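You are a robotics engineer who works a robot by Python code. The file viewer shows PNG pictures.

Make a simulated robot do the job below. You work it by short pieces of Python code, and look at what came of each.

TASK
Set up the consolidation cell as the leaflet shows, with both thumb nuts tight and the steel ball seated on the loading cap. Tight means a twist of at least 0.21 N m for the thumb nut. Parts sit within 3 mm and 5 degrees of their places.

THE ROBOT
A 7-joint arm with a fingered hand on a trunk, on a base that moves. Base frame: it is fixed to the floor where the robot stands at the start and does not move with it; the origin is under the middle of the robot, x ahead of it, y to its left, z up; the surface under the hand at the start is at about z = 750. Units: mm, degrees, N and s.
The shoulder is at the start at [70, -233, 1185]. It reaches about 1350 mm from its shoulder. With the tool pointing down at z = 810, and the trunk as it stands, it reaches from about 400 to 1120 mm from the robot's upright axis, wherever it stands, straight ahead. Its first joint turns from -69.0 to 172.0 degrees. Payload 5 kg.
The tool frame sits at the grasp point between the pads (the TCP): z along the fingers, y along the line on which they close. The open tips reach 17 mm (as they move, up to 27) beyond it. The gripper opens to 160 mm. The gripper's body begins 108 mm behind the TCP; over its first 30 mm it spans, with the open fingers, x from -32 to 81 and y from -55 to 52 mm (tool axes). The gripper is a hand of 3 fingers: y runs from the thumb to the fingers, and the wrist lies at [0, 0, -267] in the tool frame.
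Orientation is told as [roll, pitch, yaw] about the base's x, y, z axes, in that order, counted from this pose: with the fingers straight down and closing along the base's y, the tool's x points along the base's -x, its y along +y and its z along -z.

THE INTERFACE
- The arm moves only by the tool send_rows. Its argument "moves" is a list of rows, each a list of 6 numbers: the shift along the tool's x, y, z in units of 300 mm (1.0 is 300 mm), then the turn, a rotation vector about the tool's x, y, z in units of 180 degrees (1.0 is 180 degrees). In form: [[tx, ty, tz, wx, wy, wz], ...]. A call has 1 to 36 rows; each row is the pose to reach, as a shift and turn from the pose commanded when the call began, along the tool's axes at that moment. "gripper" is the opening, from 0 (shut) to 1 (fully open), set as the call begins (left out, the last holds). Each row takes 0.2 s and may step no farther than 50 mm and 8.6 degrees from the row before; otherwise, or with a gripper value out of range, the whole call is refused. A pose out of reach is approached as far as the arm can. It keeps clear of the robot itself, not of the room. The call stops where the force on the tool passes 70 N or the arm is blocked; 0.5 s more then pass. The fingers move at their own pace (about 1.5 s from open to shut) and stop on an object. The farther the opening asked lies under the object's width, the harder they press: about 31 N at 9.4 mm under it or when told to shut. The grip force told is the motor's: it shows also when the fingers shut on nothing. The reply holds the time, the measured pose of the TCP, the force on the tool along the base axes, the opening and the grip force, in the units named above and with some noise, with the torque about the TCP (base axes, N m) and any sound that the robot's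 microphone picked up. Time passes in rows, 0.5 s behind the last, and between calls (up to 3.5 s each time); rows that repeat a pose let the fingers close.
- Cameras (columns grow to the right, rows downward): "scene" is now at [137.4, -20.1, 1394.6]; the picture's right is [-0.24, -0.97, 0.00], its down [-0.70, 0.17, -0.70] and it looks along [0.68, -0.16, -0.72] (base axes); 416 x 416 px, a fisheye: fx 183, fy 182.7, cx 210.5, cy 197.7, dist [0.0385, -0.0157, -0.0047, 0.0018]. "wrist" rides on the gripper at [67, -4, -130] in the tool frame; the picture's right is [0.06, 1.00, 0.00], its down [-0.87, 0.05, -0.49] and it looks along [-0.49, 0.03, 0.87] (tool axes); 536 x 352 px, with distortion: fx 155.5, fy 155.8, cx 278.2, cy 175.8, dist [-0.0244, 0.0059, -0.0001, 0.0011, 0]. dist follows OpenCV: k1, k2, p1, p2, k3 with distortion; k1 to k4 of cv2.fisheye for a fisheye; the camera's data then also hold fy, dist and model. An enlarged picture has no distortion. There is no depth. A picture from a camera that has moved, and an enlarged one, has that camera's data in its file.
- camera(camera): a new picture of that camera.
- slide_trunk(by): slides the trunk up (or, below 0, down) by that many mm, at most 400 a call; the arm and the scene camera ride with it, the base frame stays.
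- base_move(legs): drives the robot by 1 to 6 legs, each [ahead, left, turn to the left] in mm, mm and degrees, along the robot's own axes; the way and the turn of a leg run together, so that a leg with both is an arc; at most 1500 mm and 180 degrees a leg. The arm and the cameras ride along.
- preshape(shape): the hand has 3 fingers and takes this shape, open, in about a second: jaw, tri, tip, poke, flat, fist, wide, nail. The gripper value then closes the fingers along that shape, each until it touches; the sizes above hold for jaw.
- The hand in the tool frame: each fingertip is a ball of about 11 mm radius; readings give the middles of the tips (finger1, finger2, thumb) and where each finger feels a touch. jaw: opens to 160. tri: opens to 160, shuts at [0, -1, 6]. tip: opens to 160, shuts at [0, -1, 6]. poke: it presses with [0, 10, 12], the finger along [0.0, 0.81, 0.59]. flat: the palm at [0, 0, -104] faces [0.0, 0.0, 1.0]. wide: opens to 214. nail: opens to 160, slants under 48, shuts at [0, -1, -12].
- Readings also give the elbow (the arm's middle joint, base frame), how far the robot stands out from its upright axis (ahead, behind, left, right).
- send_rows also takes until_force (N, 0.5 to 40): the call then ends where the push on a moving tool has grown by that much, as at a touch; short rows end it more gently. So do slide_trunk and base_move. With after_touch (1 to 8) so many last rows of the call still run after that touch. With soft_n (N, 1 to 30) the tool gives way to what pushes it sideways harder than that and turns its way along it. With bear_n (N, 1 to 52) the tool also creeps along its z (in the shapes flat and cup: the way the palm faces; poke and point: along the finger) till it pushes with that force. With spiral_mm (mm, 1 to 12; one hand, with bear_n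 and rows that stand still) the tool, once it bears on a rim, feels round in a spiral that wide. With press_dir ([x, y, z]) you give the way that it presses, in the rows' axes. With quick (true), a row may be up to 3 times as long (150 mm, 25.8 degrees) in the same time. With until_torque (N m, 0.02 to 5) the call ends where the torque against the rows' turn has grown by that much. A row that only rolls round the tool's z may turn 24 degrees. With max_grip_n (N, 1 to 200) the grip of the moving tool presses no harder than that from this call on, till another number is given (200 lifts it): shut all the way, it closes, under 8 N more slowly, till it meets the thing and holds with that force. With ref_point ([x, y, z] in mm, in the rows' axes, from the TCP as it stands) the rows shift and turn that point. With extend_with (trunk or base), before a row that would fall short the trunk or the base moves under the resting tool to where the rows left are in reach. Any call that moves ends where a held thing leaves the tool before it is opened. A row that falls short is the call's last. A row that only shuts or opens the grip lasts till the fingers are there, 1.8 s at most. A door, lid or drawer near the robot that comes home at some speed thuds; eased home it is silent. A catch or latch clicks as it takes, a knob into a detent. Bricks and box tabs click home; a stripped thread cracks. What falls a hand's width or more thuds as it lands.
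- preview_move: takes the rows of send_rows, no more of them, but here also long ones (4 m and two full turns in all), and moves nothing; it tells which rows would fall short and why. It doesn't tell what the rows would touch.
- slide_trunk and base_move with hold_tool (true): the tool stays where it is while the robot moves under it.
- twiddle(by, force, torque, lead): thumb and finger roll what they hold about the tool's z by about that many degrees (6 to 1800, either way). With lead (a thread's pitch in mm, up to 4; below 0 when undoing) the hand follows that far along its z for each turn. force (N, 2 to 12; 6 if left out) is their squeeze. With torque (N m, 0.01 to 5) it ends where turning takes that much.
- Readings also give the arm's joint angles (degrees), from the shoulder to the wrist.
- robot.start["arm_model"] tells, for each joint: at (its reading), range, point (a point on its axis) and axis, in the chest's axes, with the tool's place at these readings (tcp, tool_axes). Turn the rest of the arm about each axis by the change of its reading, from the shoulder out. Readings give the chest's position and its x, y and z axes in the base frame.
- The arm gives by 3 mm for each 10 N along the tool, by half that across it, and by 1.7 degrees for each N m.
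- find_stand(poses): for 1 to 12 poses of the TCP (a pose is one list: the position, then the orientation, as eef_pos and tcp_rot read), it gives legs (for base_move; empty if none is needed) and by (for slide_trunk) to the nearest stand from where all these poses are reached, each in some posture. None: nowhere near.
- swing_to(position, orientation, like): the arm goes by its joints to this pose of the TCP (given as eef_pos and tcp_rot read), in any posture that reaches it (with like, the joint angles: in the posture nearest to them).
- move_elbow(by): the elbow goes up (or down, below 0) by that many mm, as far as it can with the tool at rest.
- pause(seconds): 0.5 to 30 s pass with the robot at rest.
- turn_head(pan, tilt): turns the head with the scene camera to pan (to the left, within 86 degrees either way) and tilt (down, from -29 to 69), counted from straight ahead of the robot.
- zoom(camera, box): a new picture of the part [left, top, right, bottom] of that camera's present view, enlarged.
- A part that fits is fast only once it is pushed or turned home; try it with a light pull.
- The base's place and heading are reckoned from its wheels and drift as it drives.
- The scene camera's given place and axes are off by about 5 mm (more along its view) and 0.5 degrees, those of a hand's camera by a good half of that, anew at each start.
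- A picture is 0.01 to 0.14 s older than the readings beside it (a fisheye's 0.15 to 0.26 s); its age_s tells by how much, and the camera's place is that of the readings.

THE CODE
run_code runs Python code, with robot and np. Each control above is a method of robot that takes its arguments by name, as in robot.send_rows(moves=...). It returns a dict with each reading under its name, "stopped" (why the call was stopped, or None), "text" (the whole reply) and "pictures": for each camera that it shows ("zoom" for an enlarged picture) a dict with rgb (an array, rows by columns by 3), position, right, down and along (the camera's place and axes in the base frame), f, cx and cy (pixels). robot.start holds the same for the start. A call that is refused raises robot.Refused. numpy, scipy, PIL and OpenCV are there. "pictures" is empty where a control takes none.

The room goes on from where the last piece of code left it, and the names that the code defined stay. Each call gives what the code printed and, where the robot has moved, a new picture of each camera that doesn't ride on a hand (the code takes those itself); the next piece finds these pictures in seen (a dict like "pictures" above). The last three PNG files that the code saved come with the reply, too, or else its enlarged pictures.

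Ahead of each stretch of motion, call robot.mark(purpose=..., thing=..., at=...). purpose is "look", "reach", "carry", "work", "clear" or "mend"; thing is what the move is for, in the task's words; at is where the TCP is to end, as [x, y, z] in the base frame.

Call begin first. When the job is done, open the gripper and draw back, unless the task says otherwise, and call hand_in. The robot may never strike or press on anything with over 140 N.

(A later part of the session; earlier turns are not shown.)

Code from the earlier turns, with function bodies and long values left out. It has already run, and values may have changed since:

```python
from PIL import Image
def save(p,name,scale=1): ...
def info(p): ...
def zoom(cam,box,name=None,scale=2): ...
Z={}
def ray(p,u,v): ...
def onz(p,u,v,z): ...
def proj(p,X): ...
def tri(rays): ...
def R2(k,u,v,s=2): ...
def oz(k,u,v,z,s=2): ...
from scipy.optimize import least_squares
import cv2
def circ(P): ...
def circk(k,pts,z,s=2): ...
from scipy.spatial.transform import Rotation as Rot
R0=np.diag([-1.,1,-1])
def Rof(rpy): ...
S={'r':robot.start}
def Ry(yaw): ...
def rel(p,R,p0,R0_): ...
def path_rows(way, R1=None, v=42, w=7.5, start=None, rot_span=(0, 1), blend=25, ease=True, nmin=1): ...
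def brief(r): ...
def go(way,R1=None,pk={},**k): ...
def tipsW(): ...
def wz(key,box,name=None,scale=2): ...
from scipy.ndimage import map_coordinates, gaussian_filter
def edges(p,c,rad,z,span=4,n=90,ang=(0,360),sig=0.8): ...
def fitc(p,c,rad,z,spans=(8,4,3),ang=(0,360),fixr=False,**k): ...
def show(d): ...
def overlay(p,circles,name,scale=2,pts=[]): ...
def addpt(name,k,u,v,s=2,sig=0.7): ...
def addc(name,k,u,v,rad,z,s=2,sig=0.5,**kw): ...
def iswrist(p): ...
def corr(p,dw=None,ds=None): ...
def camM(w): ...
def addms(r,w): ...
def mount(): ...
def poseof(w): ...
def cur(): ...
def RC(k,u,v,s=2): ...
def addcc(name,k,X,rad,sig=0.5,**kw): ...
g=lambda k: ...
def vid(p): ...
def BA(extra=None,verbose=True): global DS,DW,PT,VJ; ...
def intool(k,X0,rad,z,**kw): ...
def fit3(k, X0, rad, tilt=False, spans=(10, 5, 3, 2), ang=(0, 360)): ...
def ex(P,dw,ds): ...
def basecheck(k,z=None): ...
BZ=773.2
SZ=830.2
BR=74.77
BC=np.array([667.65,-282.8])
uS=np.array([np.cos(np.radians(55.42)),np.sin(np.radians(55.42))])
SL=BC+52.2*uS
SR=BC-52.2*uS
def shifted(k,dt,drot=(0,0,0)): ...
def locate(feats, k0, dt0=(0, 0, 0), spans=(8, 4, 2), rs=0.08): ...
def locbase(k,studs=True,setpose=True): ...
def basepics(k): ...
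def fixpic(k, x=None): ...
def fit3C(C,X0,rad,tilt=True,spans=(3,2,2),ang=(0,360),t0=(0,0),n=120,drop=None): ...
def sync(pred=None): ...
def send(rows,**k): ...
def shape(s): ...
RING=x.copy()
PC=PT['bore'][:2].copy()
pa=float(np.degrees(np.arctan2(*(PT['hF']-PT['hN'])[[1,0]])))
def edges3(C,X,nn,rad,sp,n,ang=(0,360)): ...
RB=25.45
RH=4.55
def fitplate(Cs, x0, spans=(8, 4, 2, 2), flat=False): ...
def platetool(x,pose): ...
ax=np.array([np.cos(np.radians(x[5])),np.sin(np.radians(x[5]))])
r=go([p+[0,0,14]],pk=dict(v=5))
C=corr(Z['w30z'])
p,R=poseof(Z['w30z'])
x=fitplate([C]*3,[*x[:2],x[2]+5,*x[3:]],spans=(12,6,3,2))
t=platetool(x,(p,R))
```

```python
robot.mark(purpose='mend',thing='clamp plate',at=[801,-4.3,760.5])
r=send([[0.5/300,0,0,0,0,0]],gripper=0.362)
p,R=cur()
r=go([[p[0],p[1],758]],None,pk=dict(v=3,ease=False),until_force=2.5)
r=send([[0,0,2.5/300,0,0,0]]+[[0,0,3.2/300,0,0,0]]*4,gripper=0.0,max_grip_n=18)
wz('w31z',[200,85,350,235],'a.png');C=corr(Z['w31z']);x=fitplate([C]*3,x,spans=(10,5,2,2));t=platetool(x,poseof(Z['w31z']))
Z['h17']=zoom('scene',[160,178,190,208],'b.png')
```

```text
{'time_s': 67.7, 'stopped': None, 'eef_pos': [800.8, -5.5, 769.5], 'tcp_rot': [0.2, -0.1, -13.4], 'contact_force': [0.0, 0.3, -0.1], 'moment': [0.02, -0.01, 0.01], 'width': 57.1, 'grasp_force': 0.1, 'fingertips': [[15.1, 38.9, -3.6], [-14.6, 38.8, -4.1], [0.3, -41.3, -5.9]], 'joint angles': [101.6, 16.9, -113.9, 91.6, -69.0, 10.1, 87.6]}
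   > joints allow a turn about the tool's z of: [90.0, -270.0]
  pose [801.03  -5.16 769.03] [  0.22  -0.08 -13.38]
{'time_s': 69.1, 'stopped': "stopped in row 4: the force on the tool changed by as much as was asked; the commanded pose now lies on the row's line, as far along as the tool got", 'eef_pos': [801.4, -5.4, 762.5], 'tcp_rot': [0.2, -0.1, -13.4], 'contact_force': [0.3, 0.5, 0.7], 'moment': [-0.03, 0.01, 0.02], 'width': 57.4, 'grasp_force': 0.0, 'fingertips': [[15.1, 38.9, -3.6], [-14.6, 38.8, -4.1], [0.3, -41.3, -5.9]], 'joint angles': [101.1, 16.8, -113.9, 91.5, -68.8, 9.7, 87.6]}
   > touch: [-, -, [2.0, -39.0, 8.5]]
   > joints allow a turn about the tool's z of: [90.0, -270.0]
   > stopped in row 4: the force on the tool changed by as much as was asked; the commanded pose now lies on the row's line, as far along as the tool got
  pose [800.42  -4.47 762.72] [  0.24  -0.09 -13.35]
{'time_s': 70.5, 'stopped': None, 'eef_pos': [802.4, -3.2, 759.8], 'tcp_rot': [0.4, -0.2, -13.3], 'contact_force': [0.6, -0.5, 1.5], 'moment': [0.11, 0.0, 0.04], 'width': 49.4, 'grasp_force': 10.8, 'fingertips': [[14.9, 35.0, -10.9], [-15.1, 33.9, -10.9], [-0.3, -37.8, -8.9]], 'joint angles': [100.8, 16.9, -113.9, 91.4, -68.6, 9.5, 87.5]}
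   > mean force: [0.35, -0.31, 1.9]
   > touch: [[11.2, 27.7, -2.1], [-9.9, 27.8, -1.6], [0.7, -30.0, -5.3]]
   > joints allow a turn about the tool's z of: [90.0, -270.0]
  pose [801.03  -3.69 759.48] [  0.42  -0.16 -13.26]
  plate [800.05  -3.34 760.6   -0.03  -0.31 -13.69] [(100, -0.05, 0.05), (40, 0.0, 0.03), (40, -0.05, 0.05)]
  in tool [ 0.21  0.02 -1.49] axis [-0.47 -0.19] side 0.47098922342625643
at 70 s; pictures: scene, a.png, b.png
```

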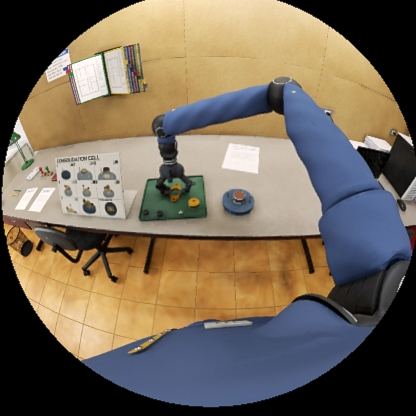

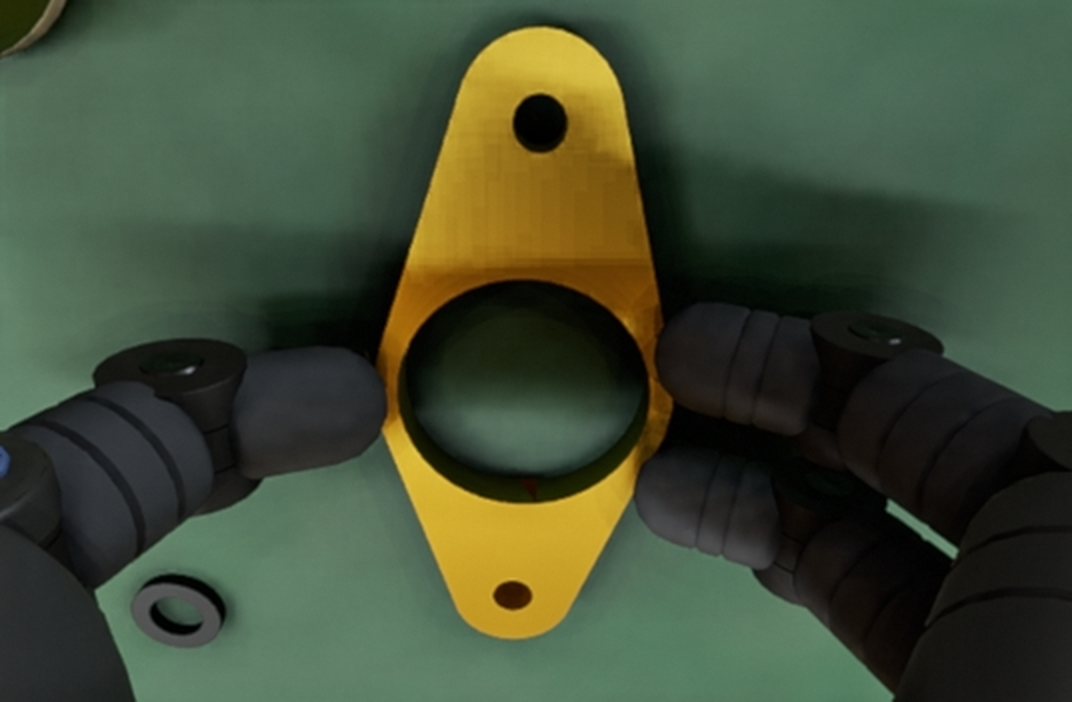

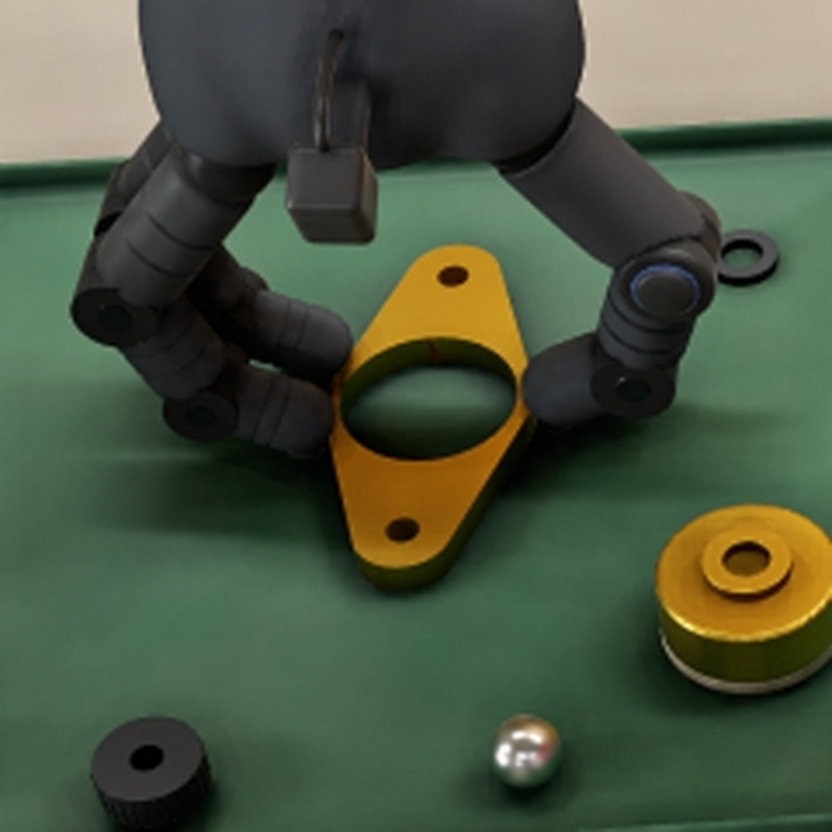

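```python
robot.mark(purpose='carry',thing='clamp plate',at=[668,-283,812])
r=send([[0,0,-h/300,0,0,0] for h in (0.7,1.4,2.2,3.2,4.5,6,8,10)])
wz('w32z',[200,85,350,235],'a.png');C=corr(Z['w32z']);p,R=poseof(Z['w32z']);x=fitplate([C]*3,[*x[:2],x[2]+5,*x[3:]],spans=(12,6,3,2));t=platetool(x,(p,R))
Z['h17']=zoom('scene',[160,176,190,206],'b.png')
```

```text
{'time_s': 72.6, 'stopped': None, 'eef_pos': [801.3, -5.6, 770.8], 'tcp_rot': [0.3, 0.0, -13.3], 'contact_force': [-0.5, -0.5, -2.5], 'moment': [0.0, -0.02, 0.01], 'width': 49.6, 'grasp_force': 18.5, 'fingertips': [[14.9, 33.0, -9.8], [-15.1, 33.9, -10.9], [0.4, -36.9, -10.2]], 'joint angles': [101.5, 17.1, -113.4, 91.8, -69.4, 9.9, 87.6]}
   > touch: [[9.6, 28.6, 0.1], [-9.1, 28.3, -0.9], [0.5, -29.4, 2.1]]
   > joints allow a turn about the tool's z of: [90.0, -270.0]
  pose [801.49  -4.6  770.43] [  0.34  -0.06 -13.3 ]
  plate [801.47  -4.93 770.55   2.53  -2.04 -14.38] [(100, -0.04, 0.05), (40, 0.01, 0.04), (40, -0.05, 0.05)]
  in tool [ 0.59 -0.63  0.44] axis [-1.08 -1.93] side -2.1463281435207917
at 73 s; pictures: scene, a.png, b.png
```

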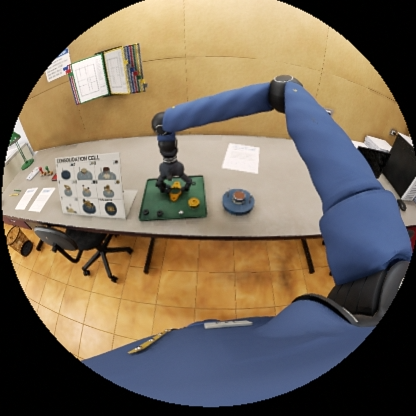

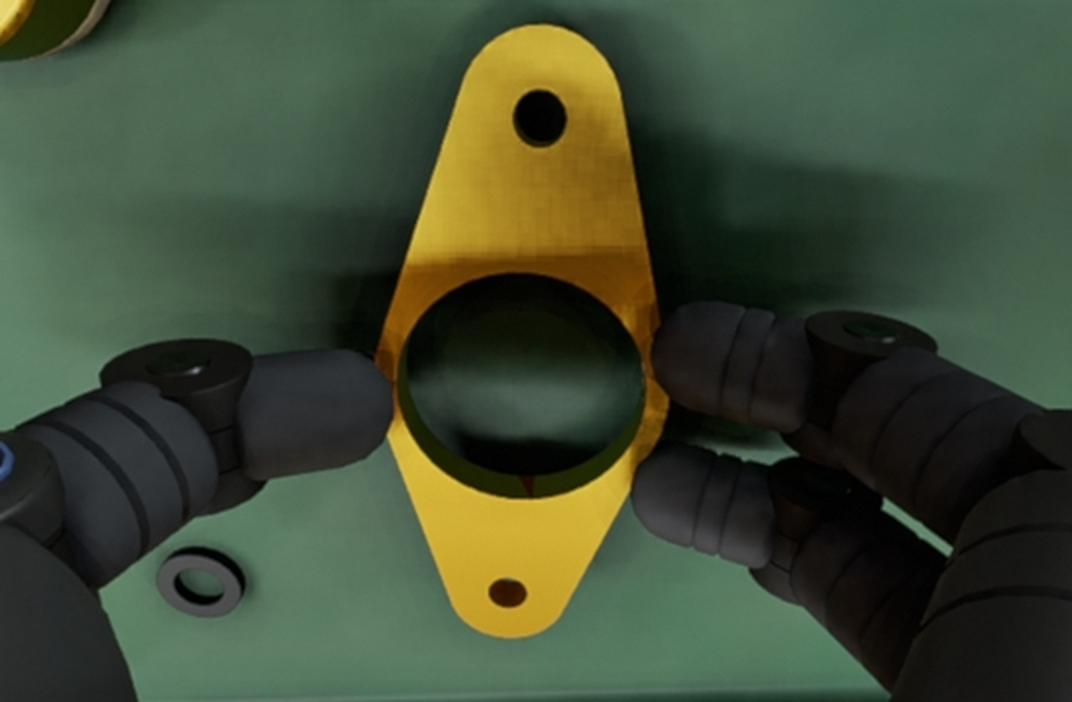

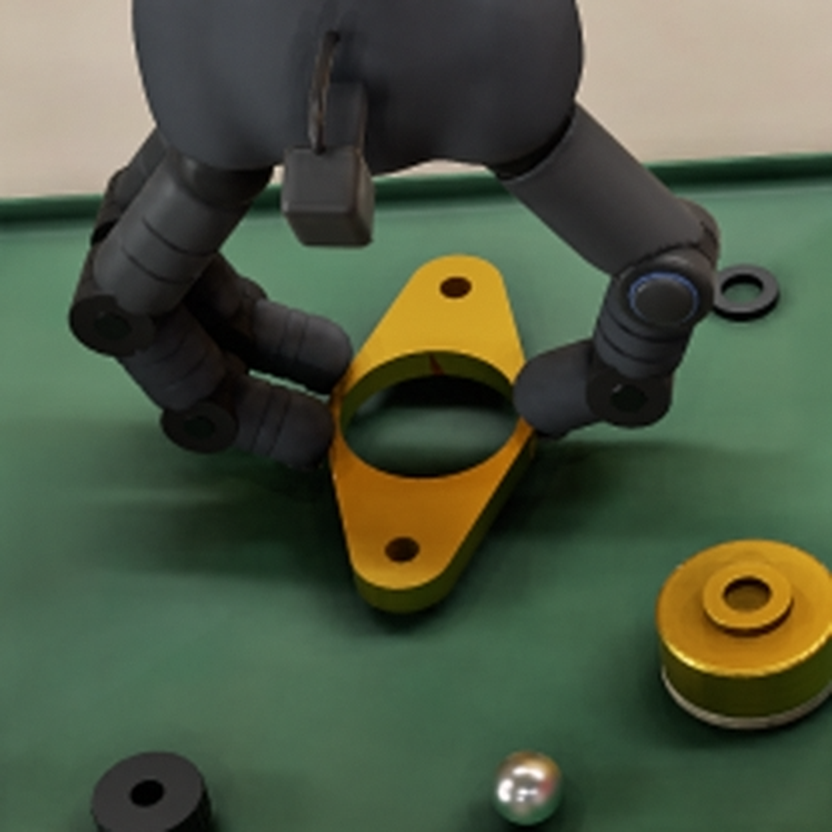

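```python
def plate_in_tool(x,pose):
    p,R=pose;Rp=Rot.from_euler('xyz',x[3:],degrees=True).as_matrix();return R.T@(x[:3]-p),R.T@Rp
def tool_for_plate(pit,c,yaw=55.42,pitch=-0.28,roll=0.0):
    t,Rtp=pit;Rp=Rot.from_euler('xyz',[roll,pitch,yaw],degrees=True).as_matrix();R=Rp@Rtp.T;return np.asarray(c)-R@t,R
pit=plate_in_tool(x,poseof(Z['w32z']))
tgt,Rg=tool_for_plate(pit,np.r_[BC,848]);print(tgt,Rot.from_matrix(Rg@R0).as_euler('xyz',degrees=True))
p,R=cur()
r=go([[p[0]-8,p[1]-12,815],[tgt[0]+50,tgt[1]+110,862],[tgt[0],tgt[1],862],tgt],Rg,pk=dict(v=22,blend=35,rot_span=(0.1,0.85)))
basepics('w33');wz('w33z',[215,85,335,235]);save(Z['w33'],'a.png',2)
Z['h18']=zoom('scene',[213,170,263,220],'b.png')
```

```text
[ 667.44 -281.94  848.4 ] [-2.12  1.69 56.42]
{'time_s': 77.2, 'stopped': None, 'eef_pos': [665.2, -281.9, 848.2], 'tcp_rot': [-2.3, 1.8, 56.7], 'contact_force': [-0.8, -0.5, -2.1], 'moment': [-0.03, -0.01, 0.01], 'width': 49.9, 'grasp_force': 17.7, 'fingertips': [[14.9, 33.0, -9.8], [-15.1, 33.9, -10.9], [0.2, -35.7, -10.0]], 'joint angles': [118.3, 44.7, -124.7, 119.7, -70.7, 8.3, 13.8]}
   > touch: [[9.6, 28.5, 0.1], [-9.4, 29.3, 0.5], [1.1, -29.1, 1.1]]
   > joints allow a turn about the tool's z of: [160.0, -190.0]
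  pose [ 666.18 -281.48  848.26] [-2.31  1.8  56.65]
at 77 s; pictures: scene, a.png, b.png
```

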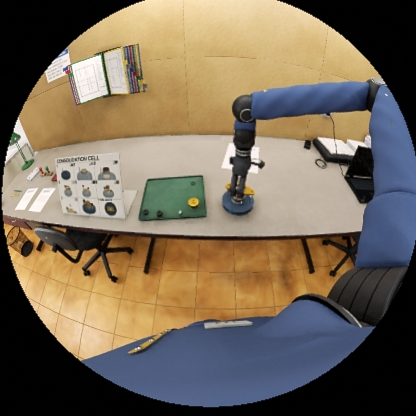

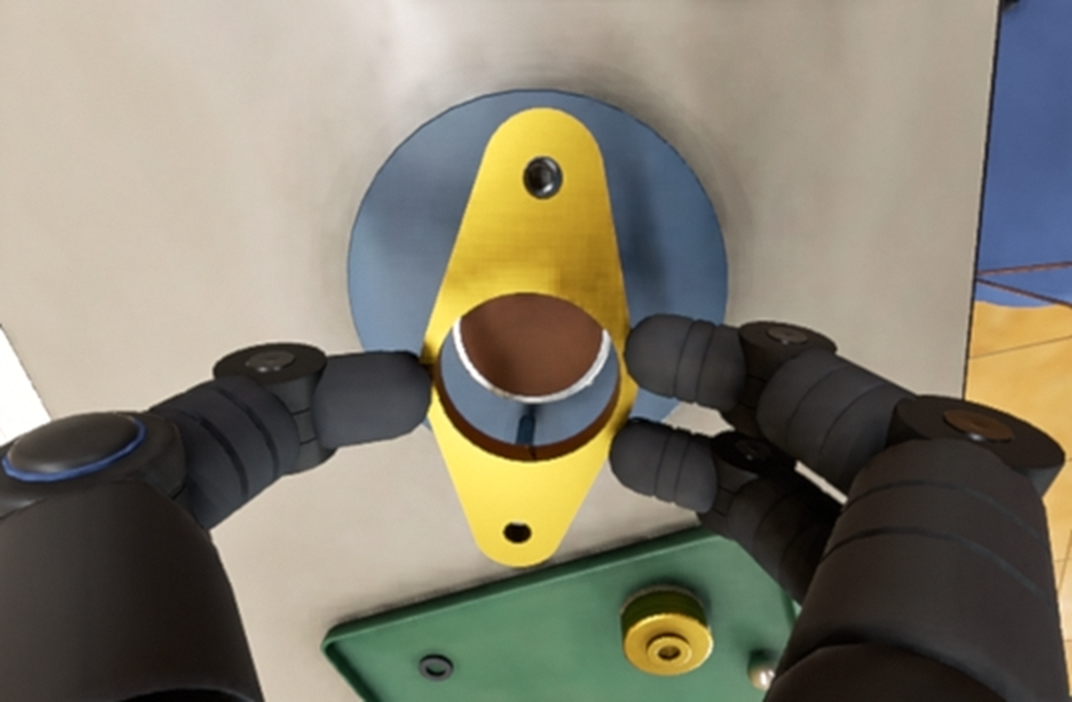

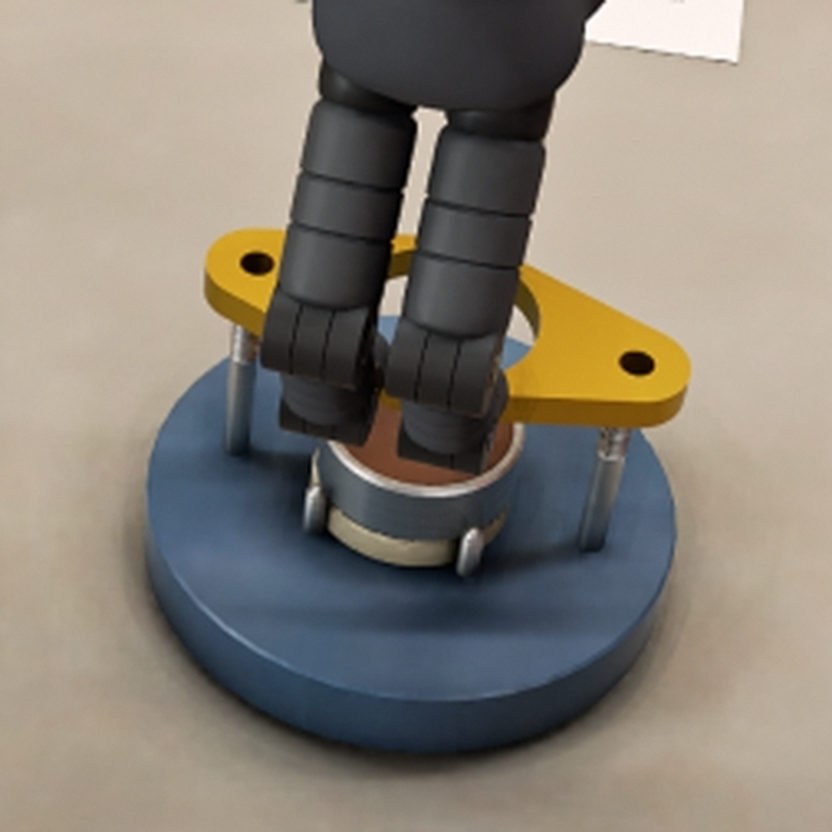

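```python
wz('w33h',[260,100,300,130],'b.png');wz('w33r',[245,150,305,215])
def locplate(k,x0=None):
    f0=[(k,BC,BR,BZ,180,1.0)]
    locate(f0,k,spans=(10,5,2))
    f1=f0+[(k+'r',BC,25,RING[2],90,1.0,(-20,130))]
    return locate(f1,k,dt0=S['fix'][:3],spans=(3,2))
p,R=locplate('w33');S['pose']=(p,R)
C=fixpic('w33z');Rp=R@pit[1];x=fitplate([C]*3,[*(p+R@pit[0]),*Rot.from_matrix(Rp).as_euler('xyz',degrees=True)],spans=(8,4,2,2));platetool(x,(p,R))
Rp=Rot.from_euler('xyz',x[3:],degrees=True).as_matrix()
print('hole R-stud',(x[:3]-52.2*Rp[:,0])[:2]-SR,'hole L-stud',(x[:3]+52.2*Rp[:,0])[:2]-SL)
overlay(fixpic('w33h'),[(SR,2.95,SZ),(SR,4,SZ-1.5)],'b.png')
overlay(fixpic('w33'),[(BC,BR,BZ),(BC,25,RING[2]),(SL,4,BZ)],'a.png')
# scene check
Cs=corr(Z['h18']);db=fitc(Cs,BC,75,BZ,spans=(5,3,2),n=180);print(show(db))
for s,nm in ((-1,'R'),(1,'L')):
    X=x[:3]+s*52.2*Rp[:,0];d=fitc(Cs,X,RH,X[2],spans=(5,3,2),n=40);print(nm,show(d),d['c']-(db['c']+s*52.2*uS))
```

```text
locate dt [ 0.1  -6.91 -1.8 ] drot [ 1.58  0.05 -0.44] TCP [ 666.29 -284.16  847.8 ] [-1.41  0.51 56.18] [(137, 0.1)]
 locate dt [-0.44 -7.08  0.08] drot [-0.11  0.09 -0.18] TCP [ 665.41 -288.04  848.12] [-2.31  1.94 56.42] [(82, 0.45), (33, 0.16)]
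  plate [ 664.93 -288.57  847.65   -1.46   -0.48   55.37] [(96, -0.01, 0.03), (40, 0.03, 0.04), (35, -0.11, 0.11)]
  in tool [0.69 0.12 0.49] axis [-1.15 -2.38] side -0.8816229585940457
hole R-stud [-2.75 -5.75] hole L-stud [-2.68 -5.8 ]
{'c': array([ 667.24, -282.67]), 'r': 75.07, 'z': 773.2, 'med': 0.116, 'n': 140}
R {'c': array([ 634.63, -331.81]), 'r': 5.05, 'z': np.float64(847.2133959186189), 'med': 0.317, 'n': 18} [-2.98 -6.16]
L {'c': array([ 693.64, -245.55]), 'r': 4.23, 'z': np.float64(848.0860314761775), 'med': 0.235, 'n': 26} [-3.22 -5.86]
at 77 s; pictures: b.png, a.png
```

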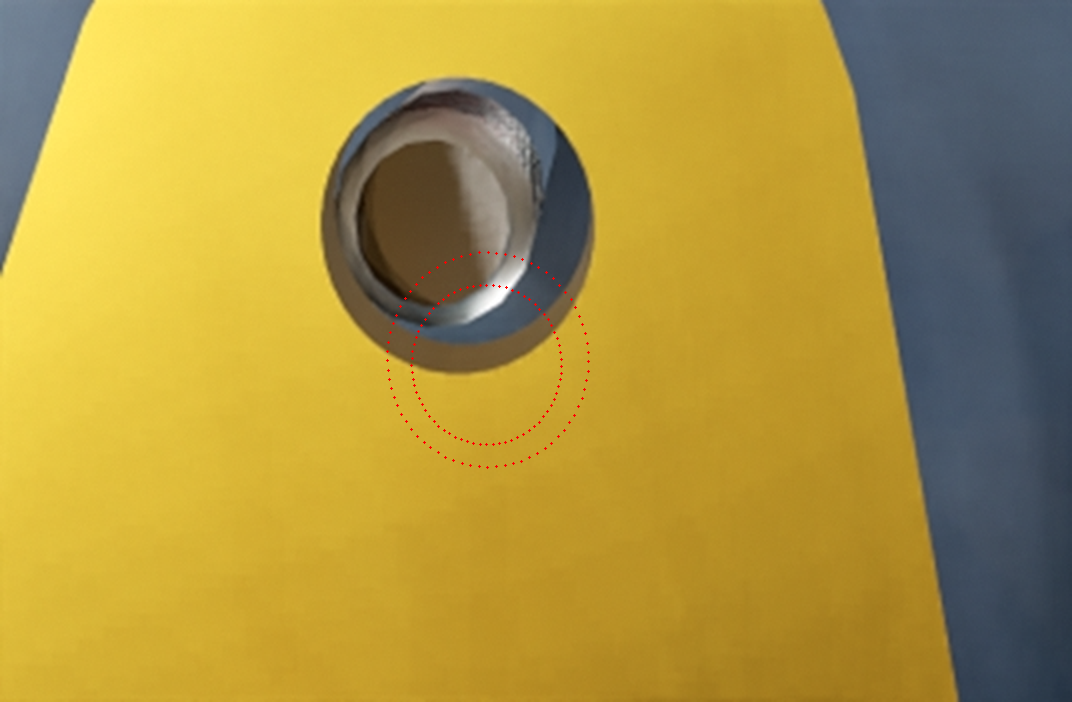

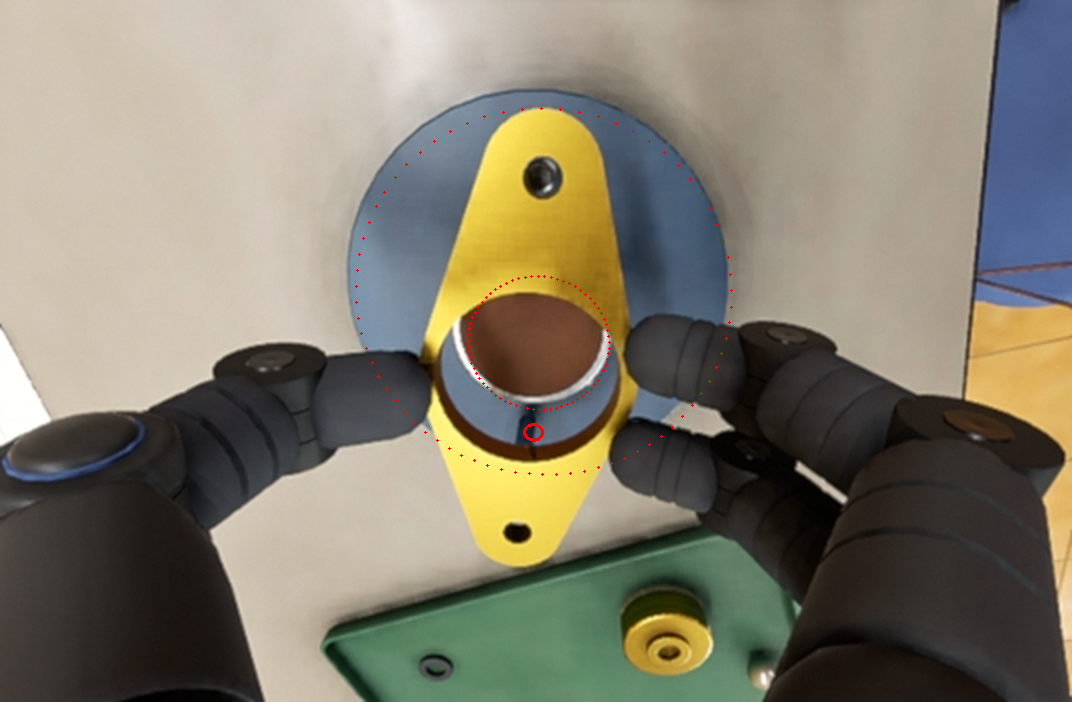

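```python
def locate(feats,k0,dt0=(0,0,0),spans=(8,4,2),rs=0.02,yaws=0.02):
    x=np.r_[dt0,0,0,0].astype(float)
    for sp in spans:
        EE=[edges(shifted(f[0],x[:3],x[3:]),f[1],f[2],f[3],span=sp*(f[7] if len(f)>7 else 1),n=f[4],ang=f[6] if len(f)>6 else (0,360)) for f in feats]
        def res(x,split=False):
            out=[]
            for f,E in zip(feats,EE):
                if len(E)==0: out.append(np.zeros(0));continue
                C=shifted(f[0],x[:3],x[3:]);D=C['along']+np.outer((E[:,0]-C['cx'])/C['f'],C['right'])+np.outer((E[:,1]-C['cy'])/C['f'],C['down'])
                P=C['position']+D*((f[3]-C['position'][2])/D[:,2])[:,None]
                out.append((np.linalg.norm(P[:,:2]-f[1],axis=1)-f[2])*(1 if split else f[5]))
            if split: return out
            o=np.concatenate(out);o=np.sign(o)*0.2*np.sqrt(np.log1p((o/0.2)**2))
            return np.concatenate([o,x[:3]*0.05,x[3:5]/rs*0.15,x[5:]/yaws*0.15])
        x=least_squares(res,x).x
    p,R=poseof(Z[k0]);c=Z[k0]['position'];Rr=Rot.from_rotvec(np.radians(x[3:])).as_matrix()
    p=c+x[:3]+Rr@(p-c);R=Rr@R
    print(' locate dt',x[:3],'drot',x[3:],'TCP',p,Rot.from_matrix(R@R0).as_euler('xyz',degrees=True),[(len(o),float(np.median(np.abs(o)).round(2))) for o in res(x,True) if len(o)])
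    S['fix']=x;return p,R
def locplate(k,stud=True):
    f0=[(k,BC,BR,BZ,70,1.0,(125,220)),(k,BC,BR,BZ,70,1.0,(250,345))]
    locate(f0,k,spans=(6,3,2))
    f1=f0+[(k+'r',BC,25,RING[2],60,1.0,(-10,120))]
    if stud: f1+=[(k+'h',SR,2.95,SZ,40,1.0,(0,360),2)]
    return locate(f1,k,dt0=S['fix'][:3],spans=(3,2))
p,R=locplate('w33');S['pose']=(p,R)
def platefit(k):
    global x,Rp
    p,R=cur();C=fixpic(k);x=fitplate([C]*3,[*(p+R@pit[0]),*Rot.from_matrix(R@pit[1]).as_euler('xyz',degrees=True)],spans=(8,4,2,2));platetool(x,(p,R))
    Rp=Rot.from_euler('xyz',x[3:],degrees=True).as_matrix()
    print('hole R-stud',(x[:3]-52.2*Rp[:,0])[:2]-SR,'hole L-stud',(x[:3]+52.2*Rp[:,0])[:2]-SL)
platefit('w33z')
overlay(fixpic('w33h'),[(SR,2.95,SZ),(SR,4,SZ-1.5)],'b.png')
overlay(fixpic('w33'),[(BC,BR,BZ),(BC,25,RING[2]),(SL,4,BZ)],'a.png')
for s,nm,uv in ((-1,'R',(637,363)),(1,'L',(257,263))):
    X=x[:3]+s*52.2*Rp[:,0];d=fitc(Cs,onz(Cs,uv[0]/2,uv[1]/2,X[2]),RH,X[2],spans=(3,2),n=40);print(nm,show(d),d['c']-(db['c']+s*52.2*uS))
```

```text
locate dt [ 0.17 -1.37 -1.  ] drot [ 0.    0.01 -0.  ] TCP [ 666.04 -281.96  847.19] [-2.31  1.81 56.6 ] [(59, 0.11), (70, 0.08)]
 locate dt [ 0.25 -1.65 -1.34] drot [0.04 0.02 0.01] TCP [ 666.09 -282.16  846.87] [-2.29  1.78 56.62] [(58, 0.17), (70, 0.06), (60, 0.05), (26, 0.13)]
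  plate [ 665.62 -282.68  846.4    -1.42   -0.64   55.57] [(96, -0.01, 0.04), (40, 0.03, 0.04), (35, -0.11, 0.11)]
  in tool [0.67 0.13 0.49] axis [-1.15 -2.38] side -0.9061929515110246
hole R-stud [-1.91  0.05] hole L-stud [-2.14  0.19]
R {'c': array([ 636.07, -326.35]), 'r': 4.57, 'z': np.float64(845.8154493079077), 'med': 0.038, 'n': 40} [-1.54 -0.7 ]
L {'c': array([ 695.61, -240.58]), 'r': 4.56, 'z': np.float64(846.9791529101668), 'med': 0.043, 'n': 40} [-1.26 -0.89]
at 77 s; pictures: b.png, a.png
```

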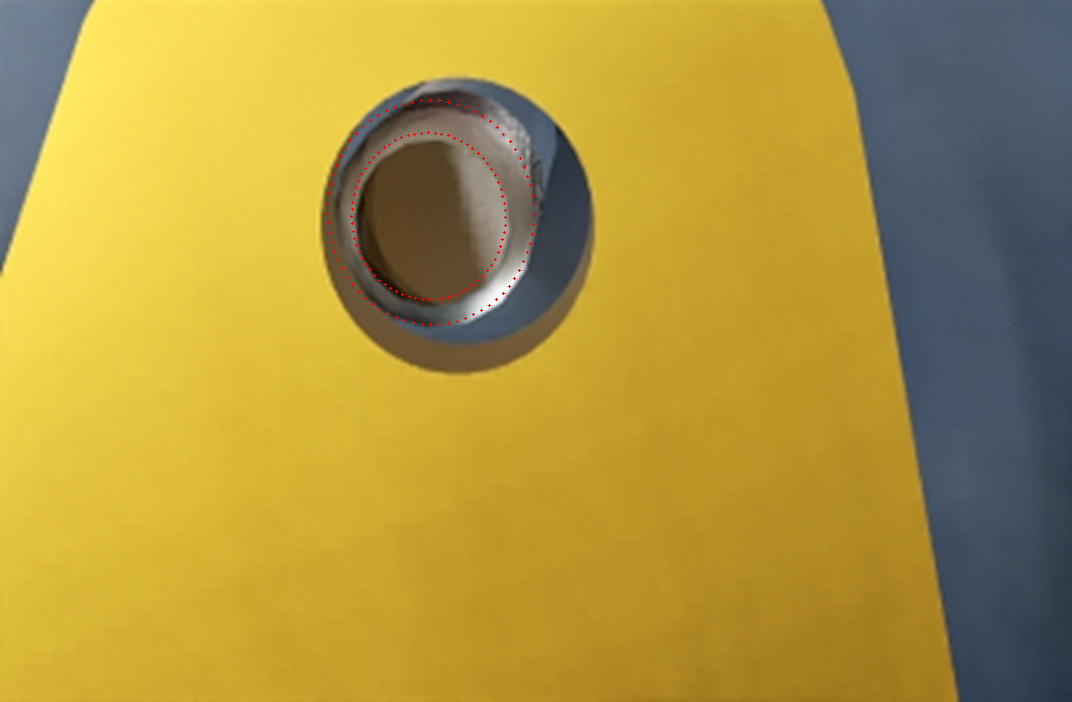

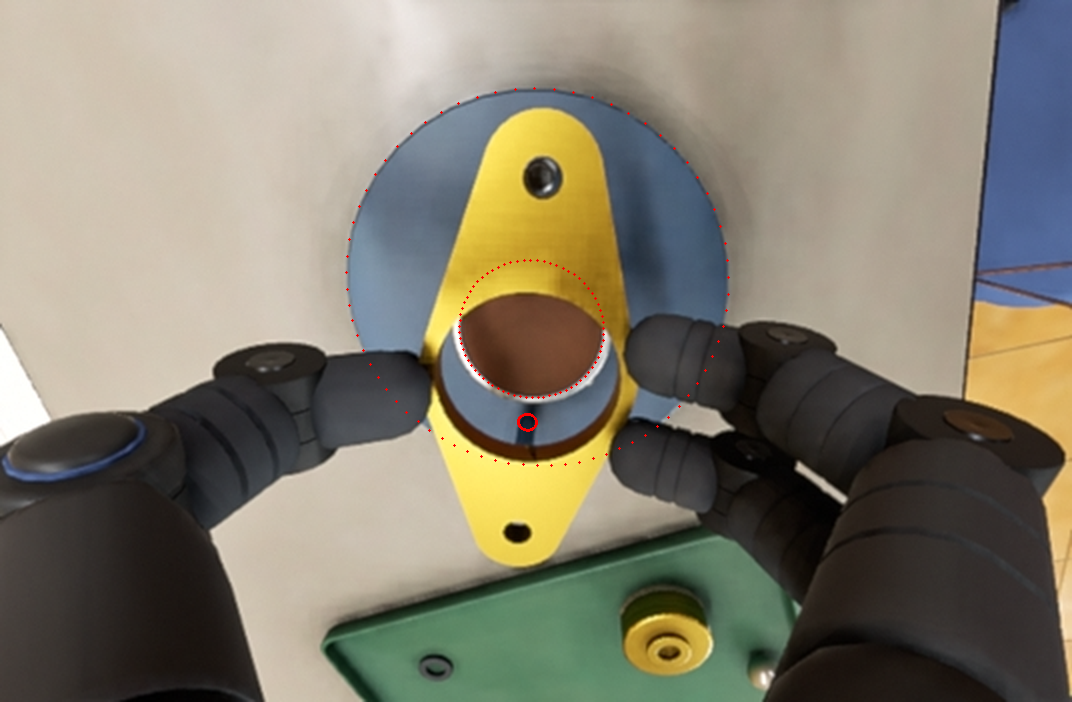

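```python
pit=plate_in_tool(x,cur())
p,R=cur();d=np.array([1.7,0.15,0])
rows=[rel(p+d+[0,0,-1],R,p,R)]+[rel(p+d+[0,0,-h],R,p,R) for h in (3,5,7,9,11,14,17,20,23,26,29,31,33,35,37)]
r=send(rows,until_force=3.5)
def platepics(k):
    wz(k,[170,45,380,260]);wz(k+'z',[215,85,335,235]);wz(k+'h',[255,95,305,135]);wz(k+'r',[240,145,310,220])
platepics('w34');save(Z['w34'],'a.png',2)
Z['h19']=zoom('scene',[213,175,263,225],'b.png')
```

```text
{'time_s': 80.8, 'stopped': "stopped in row 16: the force on the tool changed by as much as was asked; the commanded pose now lies on the row's line, as far along as the tool got", 'eef_pos': [668.1, -283.1, 816.1], 'tcp_rot': [-2.4, 1.7, 56.6], 'contact_force': [0.0, 0.2, -2.6], 'moment': [-0.01, -0.04, -0.02], 'width': 50.3, 'grasp_force': 18.0, 'fingertips': [[15.0, 34.3, -9.6], [-14.9, 34.0, -10.0], [0.2, -35.7, -10.0]], 'joint angles': [115.6, 44.3, -125.7, 118.8, -68.9, 5.6, 13.5]}
   > touch: [[9.8, 28.9, -0.5], [-9.2, 29.2, 0.4], [1.4, -29.6, 2.0]]
   > joints allow a turn about the tool's z of: [160.0, -190.0]
   > stopped in row 16: the force on the tool changed by as much as was asked; the commanded pose now lies on the row's line, as far along as the tool got
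  pose [ 668.19 -283.01  815.51] [-2.32  1.7  56.59]
at 81 s; pictures: scene, a.png, b.png
```

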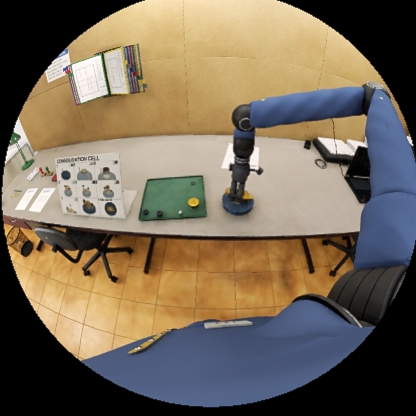

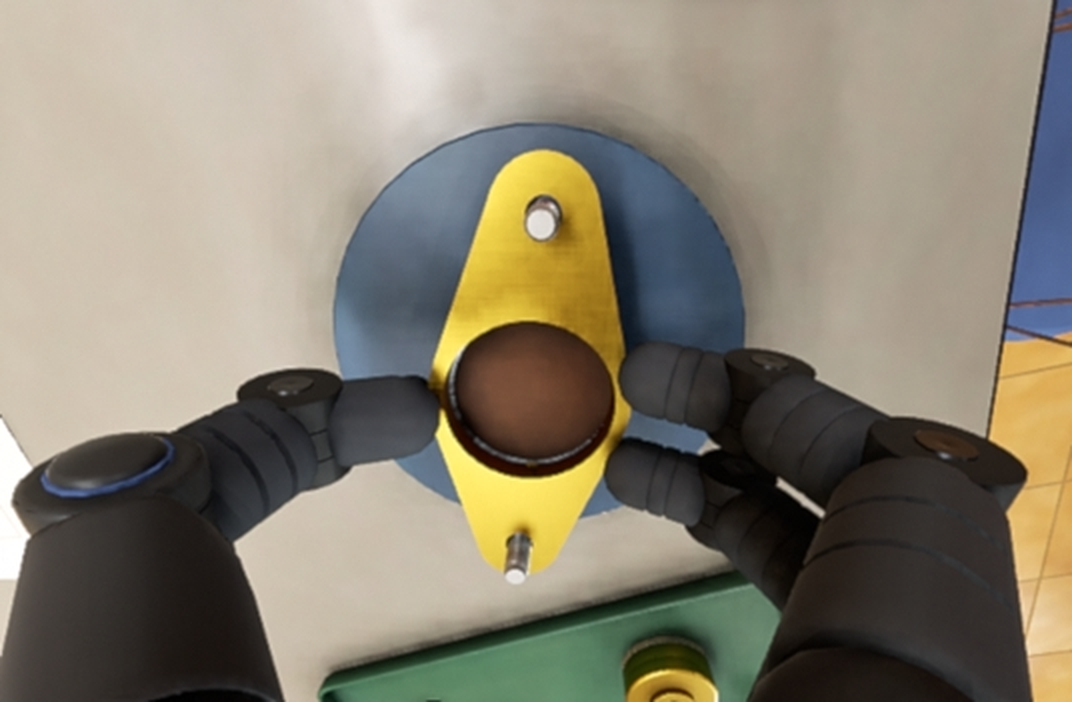

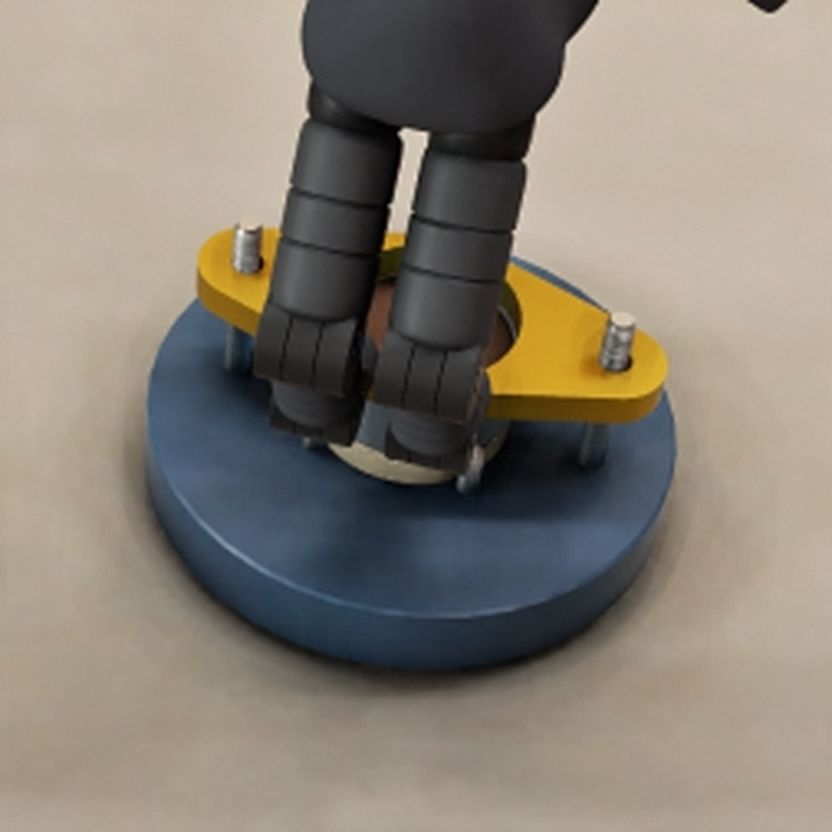

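```python
p,R=cur()
r=send([rel(p+[0,0,-1.2],R,p,R),rel(p+[0,0,-2.2],R,p,R)])
robot.mark(purpose='clear',thing='clamp plate',at=[668,-283,862])
r=send([[0]*6],gripper=0.37)
p,R=cur()
r=go([[p[0],p[1],862]],Ry(55.4),pk=dict(v=20,rot_span=(0.3,1)))
basepics('w35');wz('w35z',[225,95,325,200],'a.png')
Z['h20']=zoom('scene',[216,180,258,222],'b.png')
```

```text
{'time_s': 81.4, 'stopped': None, 'eef_pos': [667.9, -280.9, 815.3], 'tcp_rot': [-2.4, 1.8, 56.7], 'contact_force': [0.0, -0.8, 2.1], 'moment': [0.06, 0.11, 0.05], 'width': 50.1, 'grasp_force': 18.3, 'fingertips': [[15.0, 34.3, -9.6], [-15.9, 33.9, -10.6], [0.2, -35.7, -10.0]], 'joint angles': [115.4, 44.2, -125.6, 118.7, -68.9, 5.7, 13.5]}
   > touch: [[10.2, 28.3, 0.6], [-9.4, 29.2, 1.0], [1.7, -28.7, 1.0]]
   > joints allow a turn about the tool's z of: [160.0, -190.0]
  pose [ 668.25 -282.06  814.96] [-2.34  1.86 56.7 ]
{'time_s': 83.7, 'stopped': None, 'eef_pos': [668.1, -280.5, 815.8], 'tcp_rot': [-2.4, 1.6, 56.8], 'contact_force': [-0.8, -0.5, -0.5], 'moment': [-0.01, 0.0, -0.01], 'width': 59.2, 'grasp_force': 0.2, 'fingertips': [[15.1, 39.5, -3.6], [-14.7, 39.9, -2.9], [0.2, -40.6, -4.9]], 'joint angles': [115.5, 44.2, -125.6, 118.8, -68.9, 5.6, 13.6]}
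   > mean force: [-0.16, -0.6, 0.1]
   > joints allow a turn about the tool's z of: [160.0, -190.0]
  pose [ 668.35 -281.    815.48] [-2.4   1.66 56.7 ]
{'time_s': 84.7, 'stopped': None, 'eef_pos': [669.7, -279.4, 858.3], 'tcp_rot': [0.2, 0.2, 55.3], 'contact_force': [0.9, -0.3, 0.3], 'moment': [0.0, 0.01, 0.0], 'width': 59.6, 'grasp_force': 0.0, 'fingertips': [[15.2, 40.7, -3.5], [-14.7, 39.9, -2.9], [0.3, -42.0, -4.4]], 'joint angles': [118.2, 46.3, -123.1, 118.4, -70.7, 11.1, 13.1]}
   > joints allow a turn about the tool's z of: [160.0, -190.0]
  pose [ 669.2  -280.27  860.21] [ 0.22  0.18 55.34]
at 85 s; pictures: scene, a.png, b.png
```

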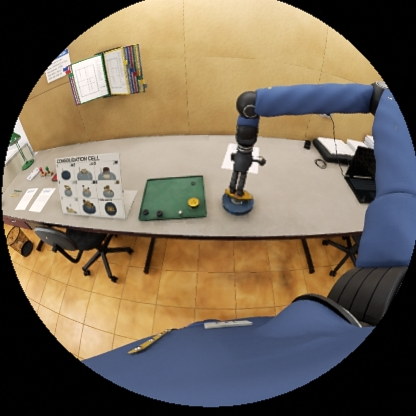

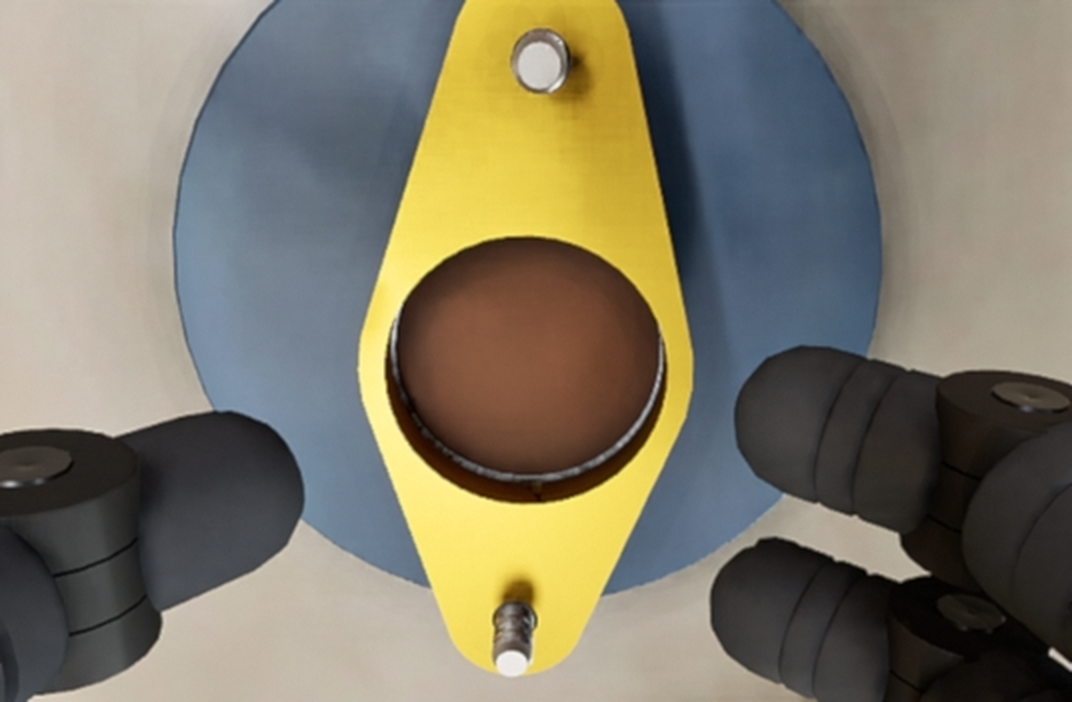

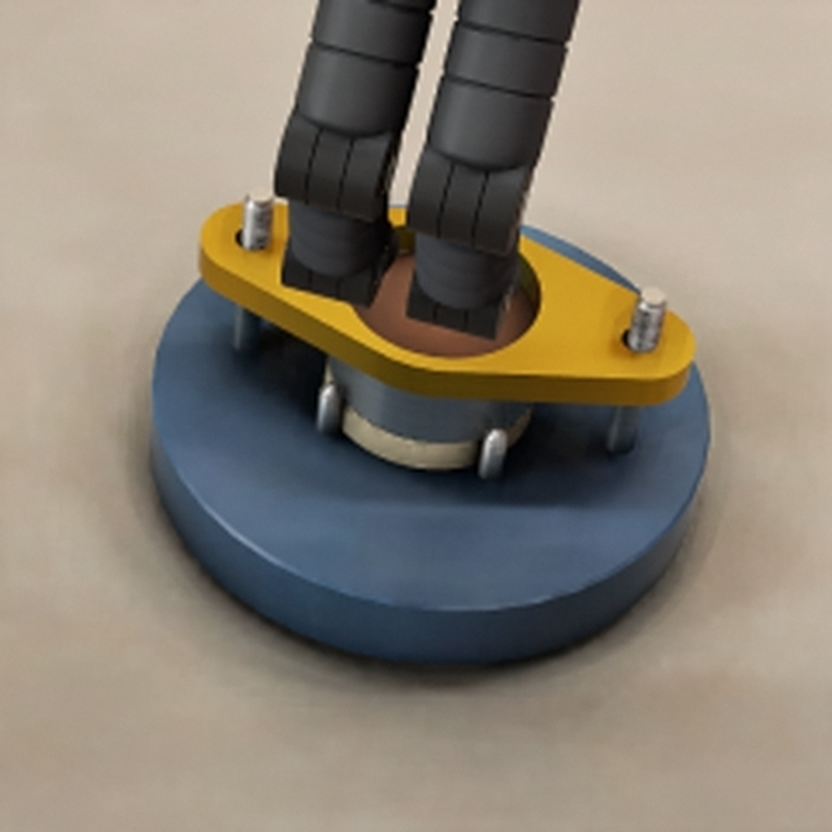

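```python
wz('w35a',[255,85,305,125]);wz('w35b',[250,170,300,210])
f0=[('w35',BC,BR,BZ,70,1.0,(125,220)),('w35',BC,BR,BZ,70,1.0,(250,345))]
locate(f0,'w35',spans=(6,3,2));p,R=locate(f0+[('w35a',SR,2.95,SZ,40,1.0,(0,360),2),('w35b',SL,2.95,SZ,40,1.0,(0,360),2)],'w35',dt0=S['fix'][:3],spans=(3,2));S['pose']=(p,R)
C=fixpic('w35z');xb,E=fit3C(C,np.r_[BC,813],RB,spans=(8,4,2));BORE=xb.copy()
# thread pitch from the first oblique wrist picture
C=corr(Z['wb']);zs=np.arange(808,832,0.1)
im=gaussian_filter(np.asarray(C['rgb']).astype(float).mean(2),0.5)
vd=np.r_[(C['position'][:2]-SL),0];vd/=np.linalg.norm(vd);sd=np.array([-vd[1],vd[0],0])
prof=np.array([[map_coordinates(im,proj(C,np.r_[SL,z]+4*(np.cos(a)*vd+np.sin(a)*sd))[::-1,None],order=1)[0] for z in zs] for a in np.linspace(-1,1,21)])
m=(zs>813)&(zs<828);pr=prof[:,m]-gaussian_filter(prof,(0,12))[:,m]
ps=np.arange(0.8,3,0.01);pw=[np.abs(pr@np.exp(2j*np.pi*zs[m]/q)).mean() for q in ps];print('pitch',ps[np.argmax(pw)],np.max(pw)/np.median(pw))
Image.fromarray(np.asarray(Z['wb']['rgb']).astype(np.uint8)[235:300,70:240]).resize((1190,455),Image.LANCZOS).save('a.png')
save(Z['w35b'],'b.png',2)
```

```text
locate dt [-0.44 -0.23 -1.69] drot [0.   0.01 0.  ] TCP [ 669.11 -280.63  858.65] [ 0.25  0.16 55.38] [(58, 0.12), (70, 0.07)]
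 locate dt [-0.35 -0.39 -1.58] drot [ 0.04  0.03 -0.03] TCP [ 669.19 -280.72  858.79] [ 0.29  0.14 55.35] [(58, 0.11), (70, 0.1), (29, 0.22), (39, 0.11)]
  centre [ 667.03 -283.29  811.93] normal tilt xy [-27.39 -39.89] med 0.083 119
pitch 1.2600000000000005 3.0495313311253494
at 85 s; pictures: a.png, b.png
```

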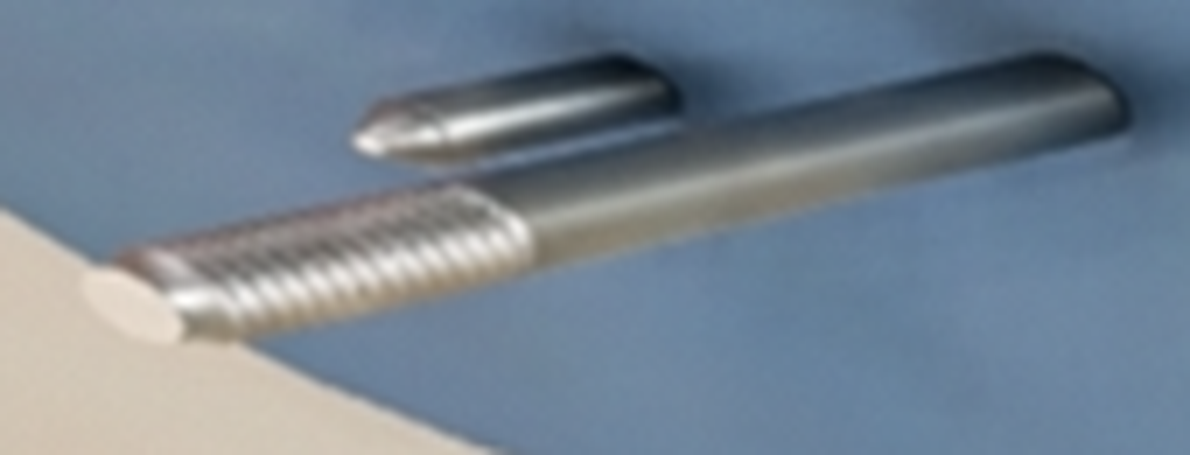

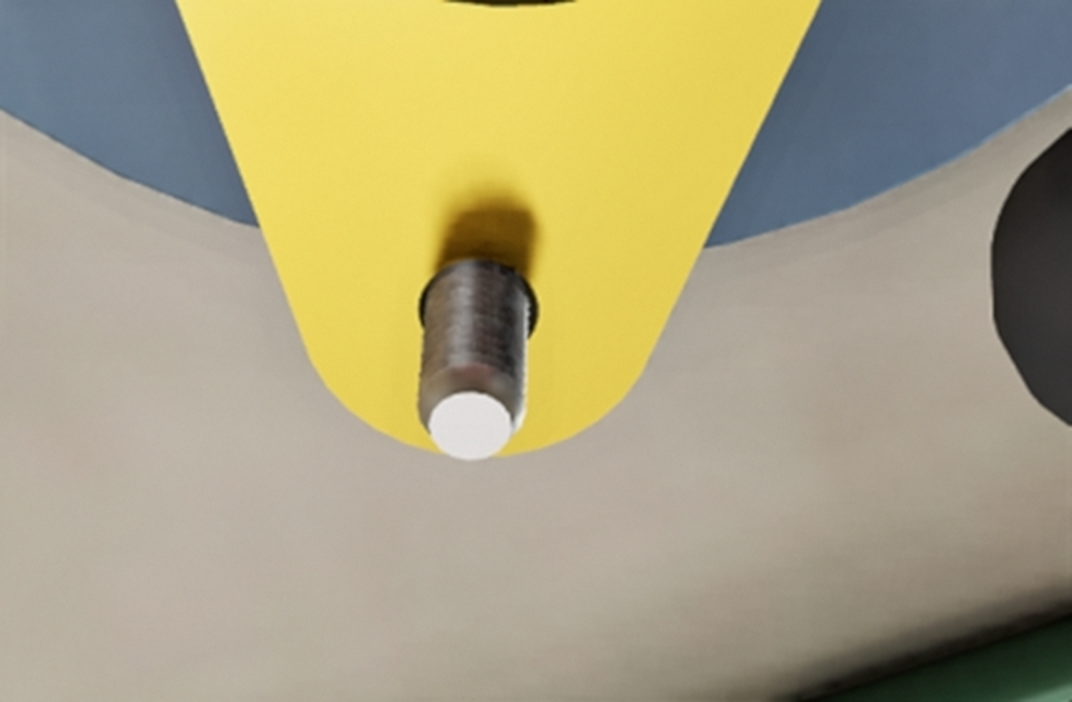

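```python
Z['t5']=zoom('scene',[136,192,172,228],'a.png')
Cs=corr(Z['t5'])
def topview(C,z,x0,x1,y0,y1,s=4):
    xs=np.arange(x1,x0,-1/s);ys=np.arange(y1,y0,-1/s);Y,X=np.meshgrid(ys,xs)
    q=proj(C,np.stack([X,Y,np.full_like(X,z)],-1)).astype(np.float32)
    im=cv2.remap(np.asarray(C['rgb']).astype(np.uint8),q[...,0],q[...,1],cv2.INTER_CUBIC)
    for x in range(int(np.ceil(x0/20)*20),x1,20):
        v=int((x1-x)*s);cv2.line(im,(0,v),(im.shape[1],v),(255,255,0),1);cv2.putText(im,str(x),(2,v-2),0,0.4,(255,0,0),1)
    for y in range(int(np.ceil(y0/20)*20),y1,20):
        u=int((y1-y)*s);cv2.line(im,(u,0),(u,im.shape[0]),(255,255,0),1);cv2.putText(im,str(y),(u+2,12),0,0.4,(255,0,0),1)
    return im
Image.fromarray(topview(Cs,762,620,780,20,220,5)).save('b.png')
Image.fromarray(topview(corr(Z['wt']),762,620,780,20,220,5)).save('c.png')
```

```text
at 85 s; pictures: a.png, b.png, c.png
```

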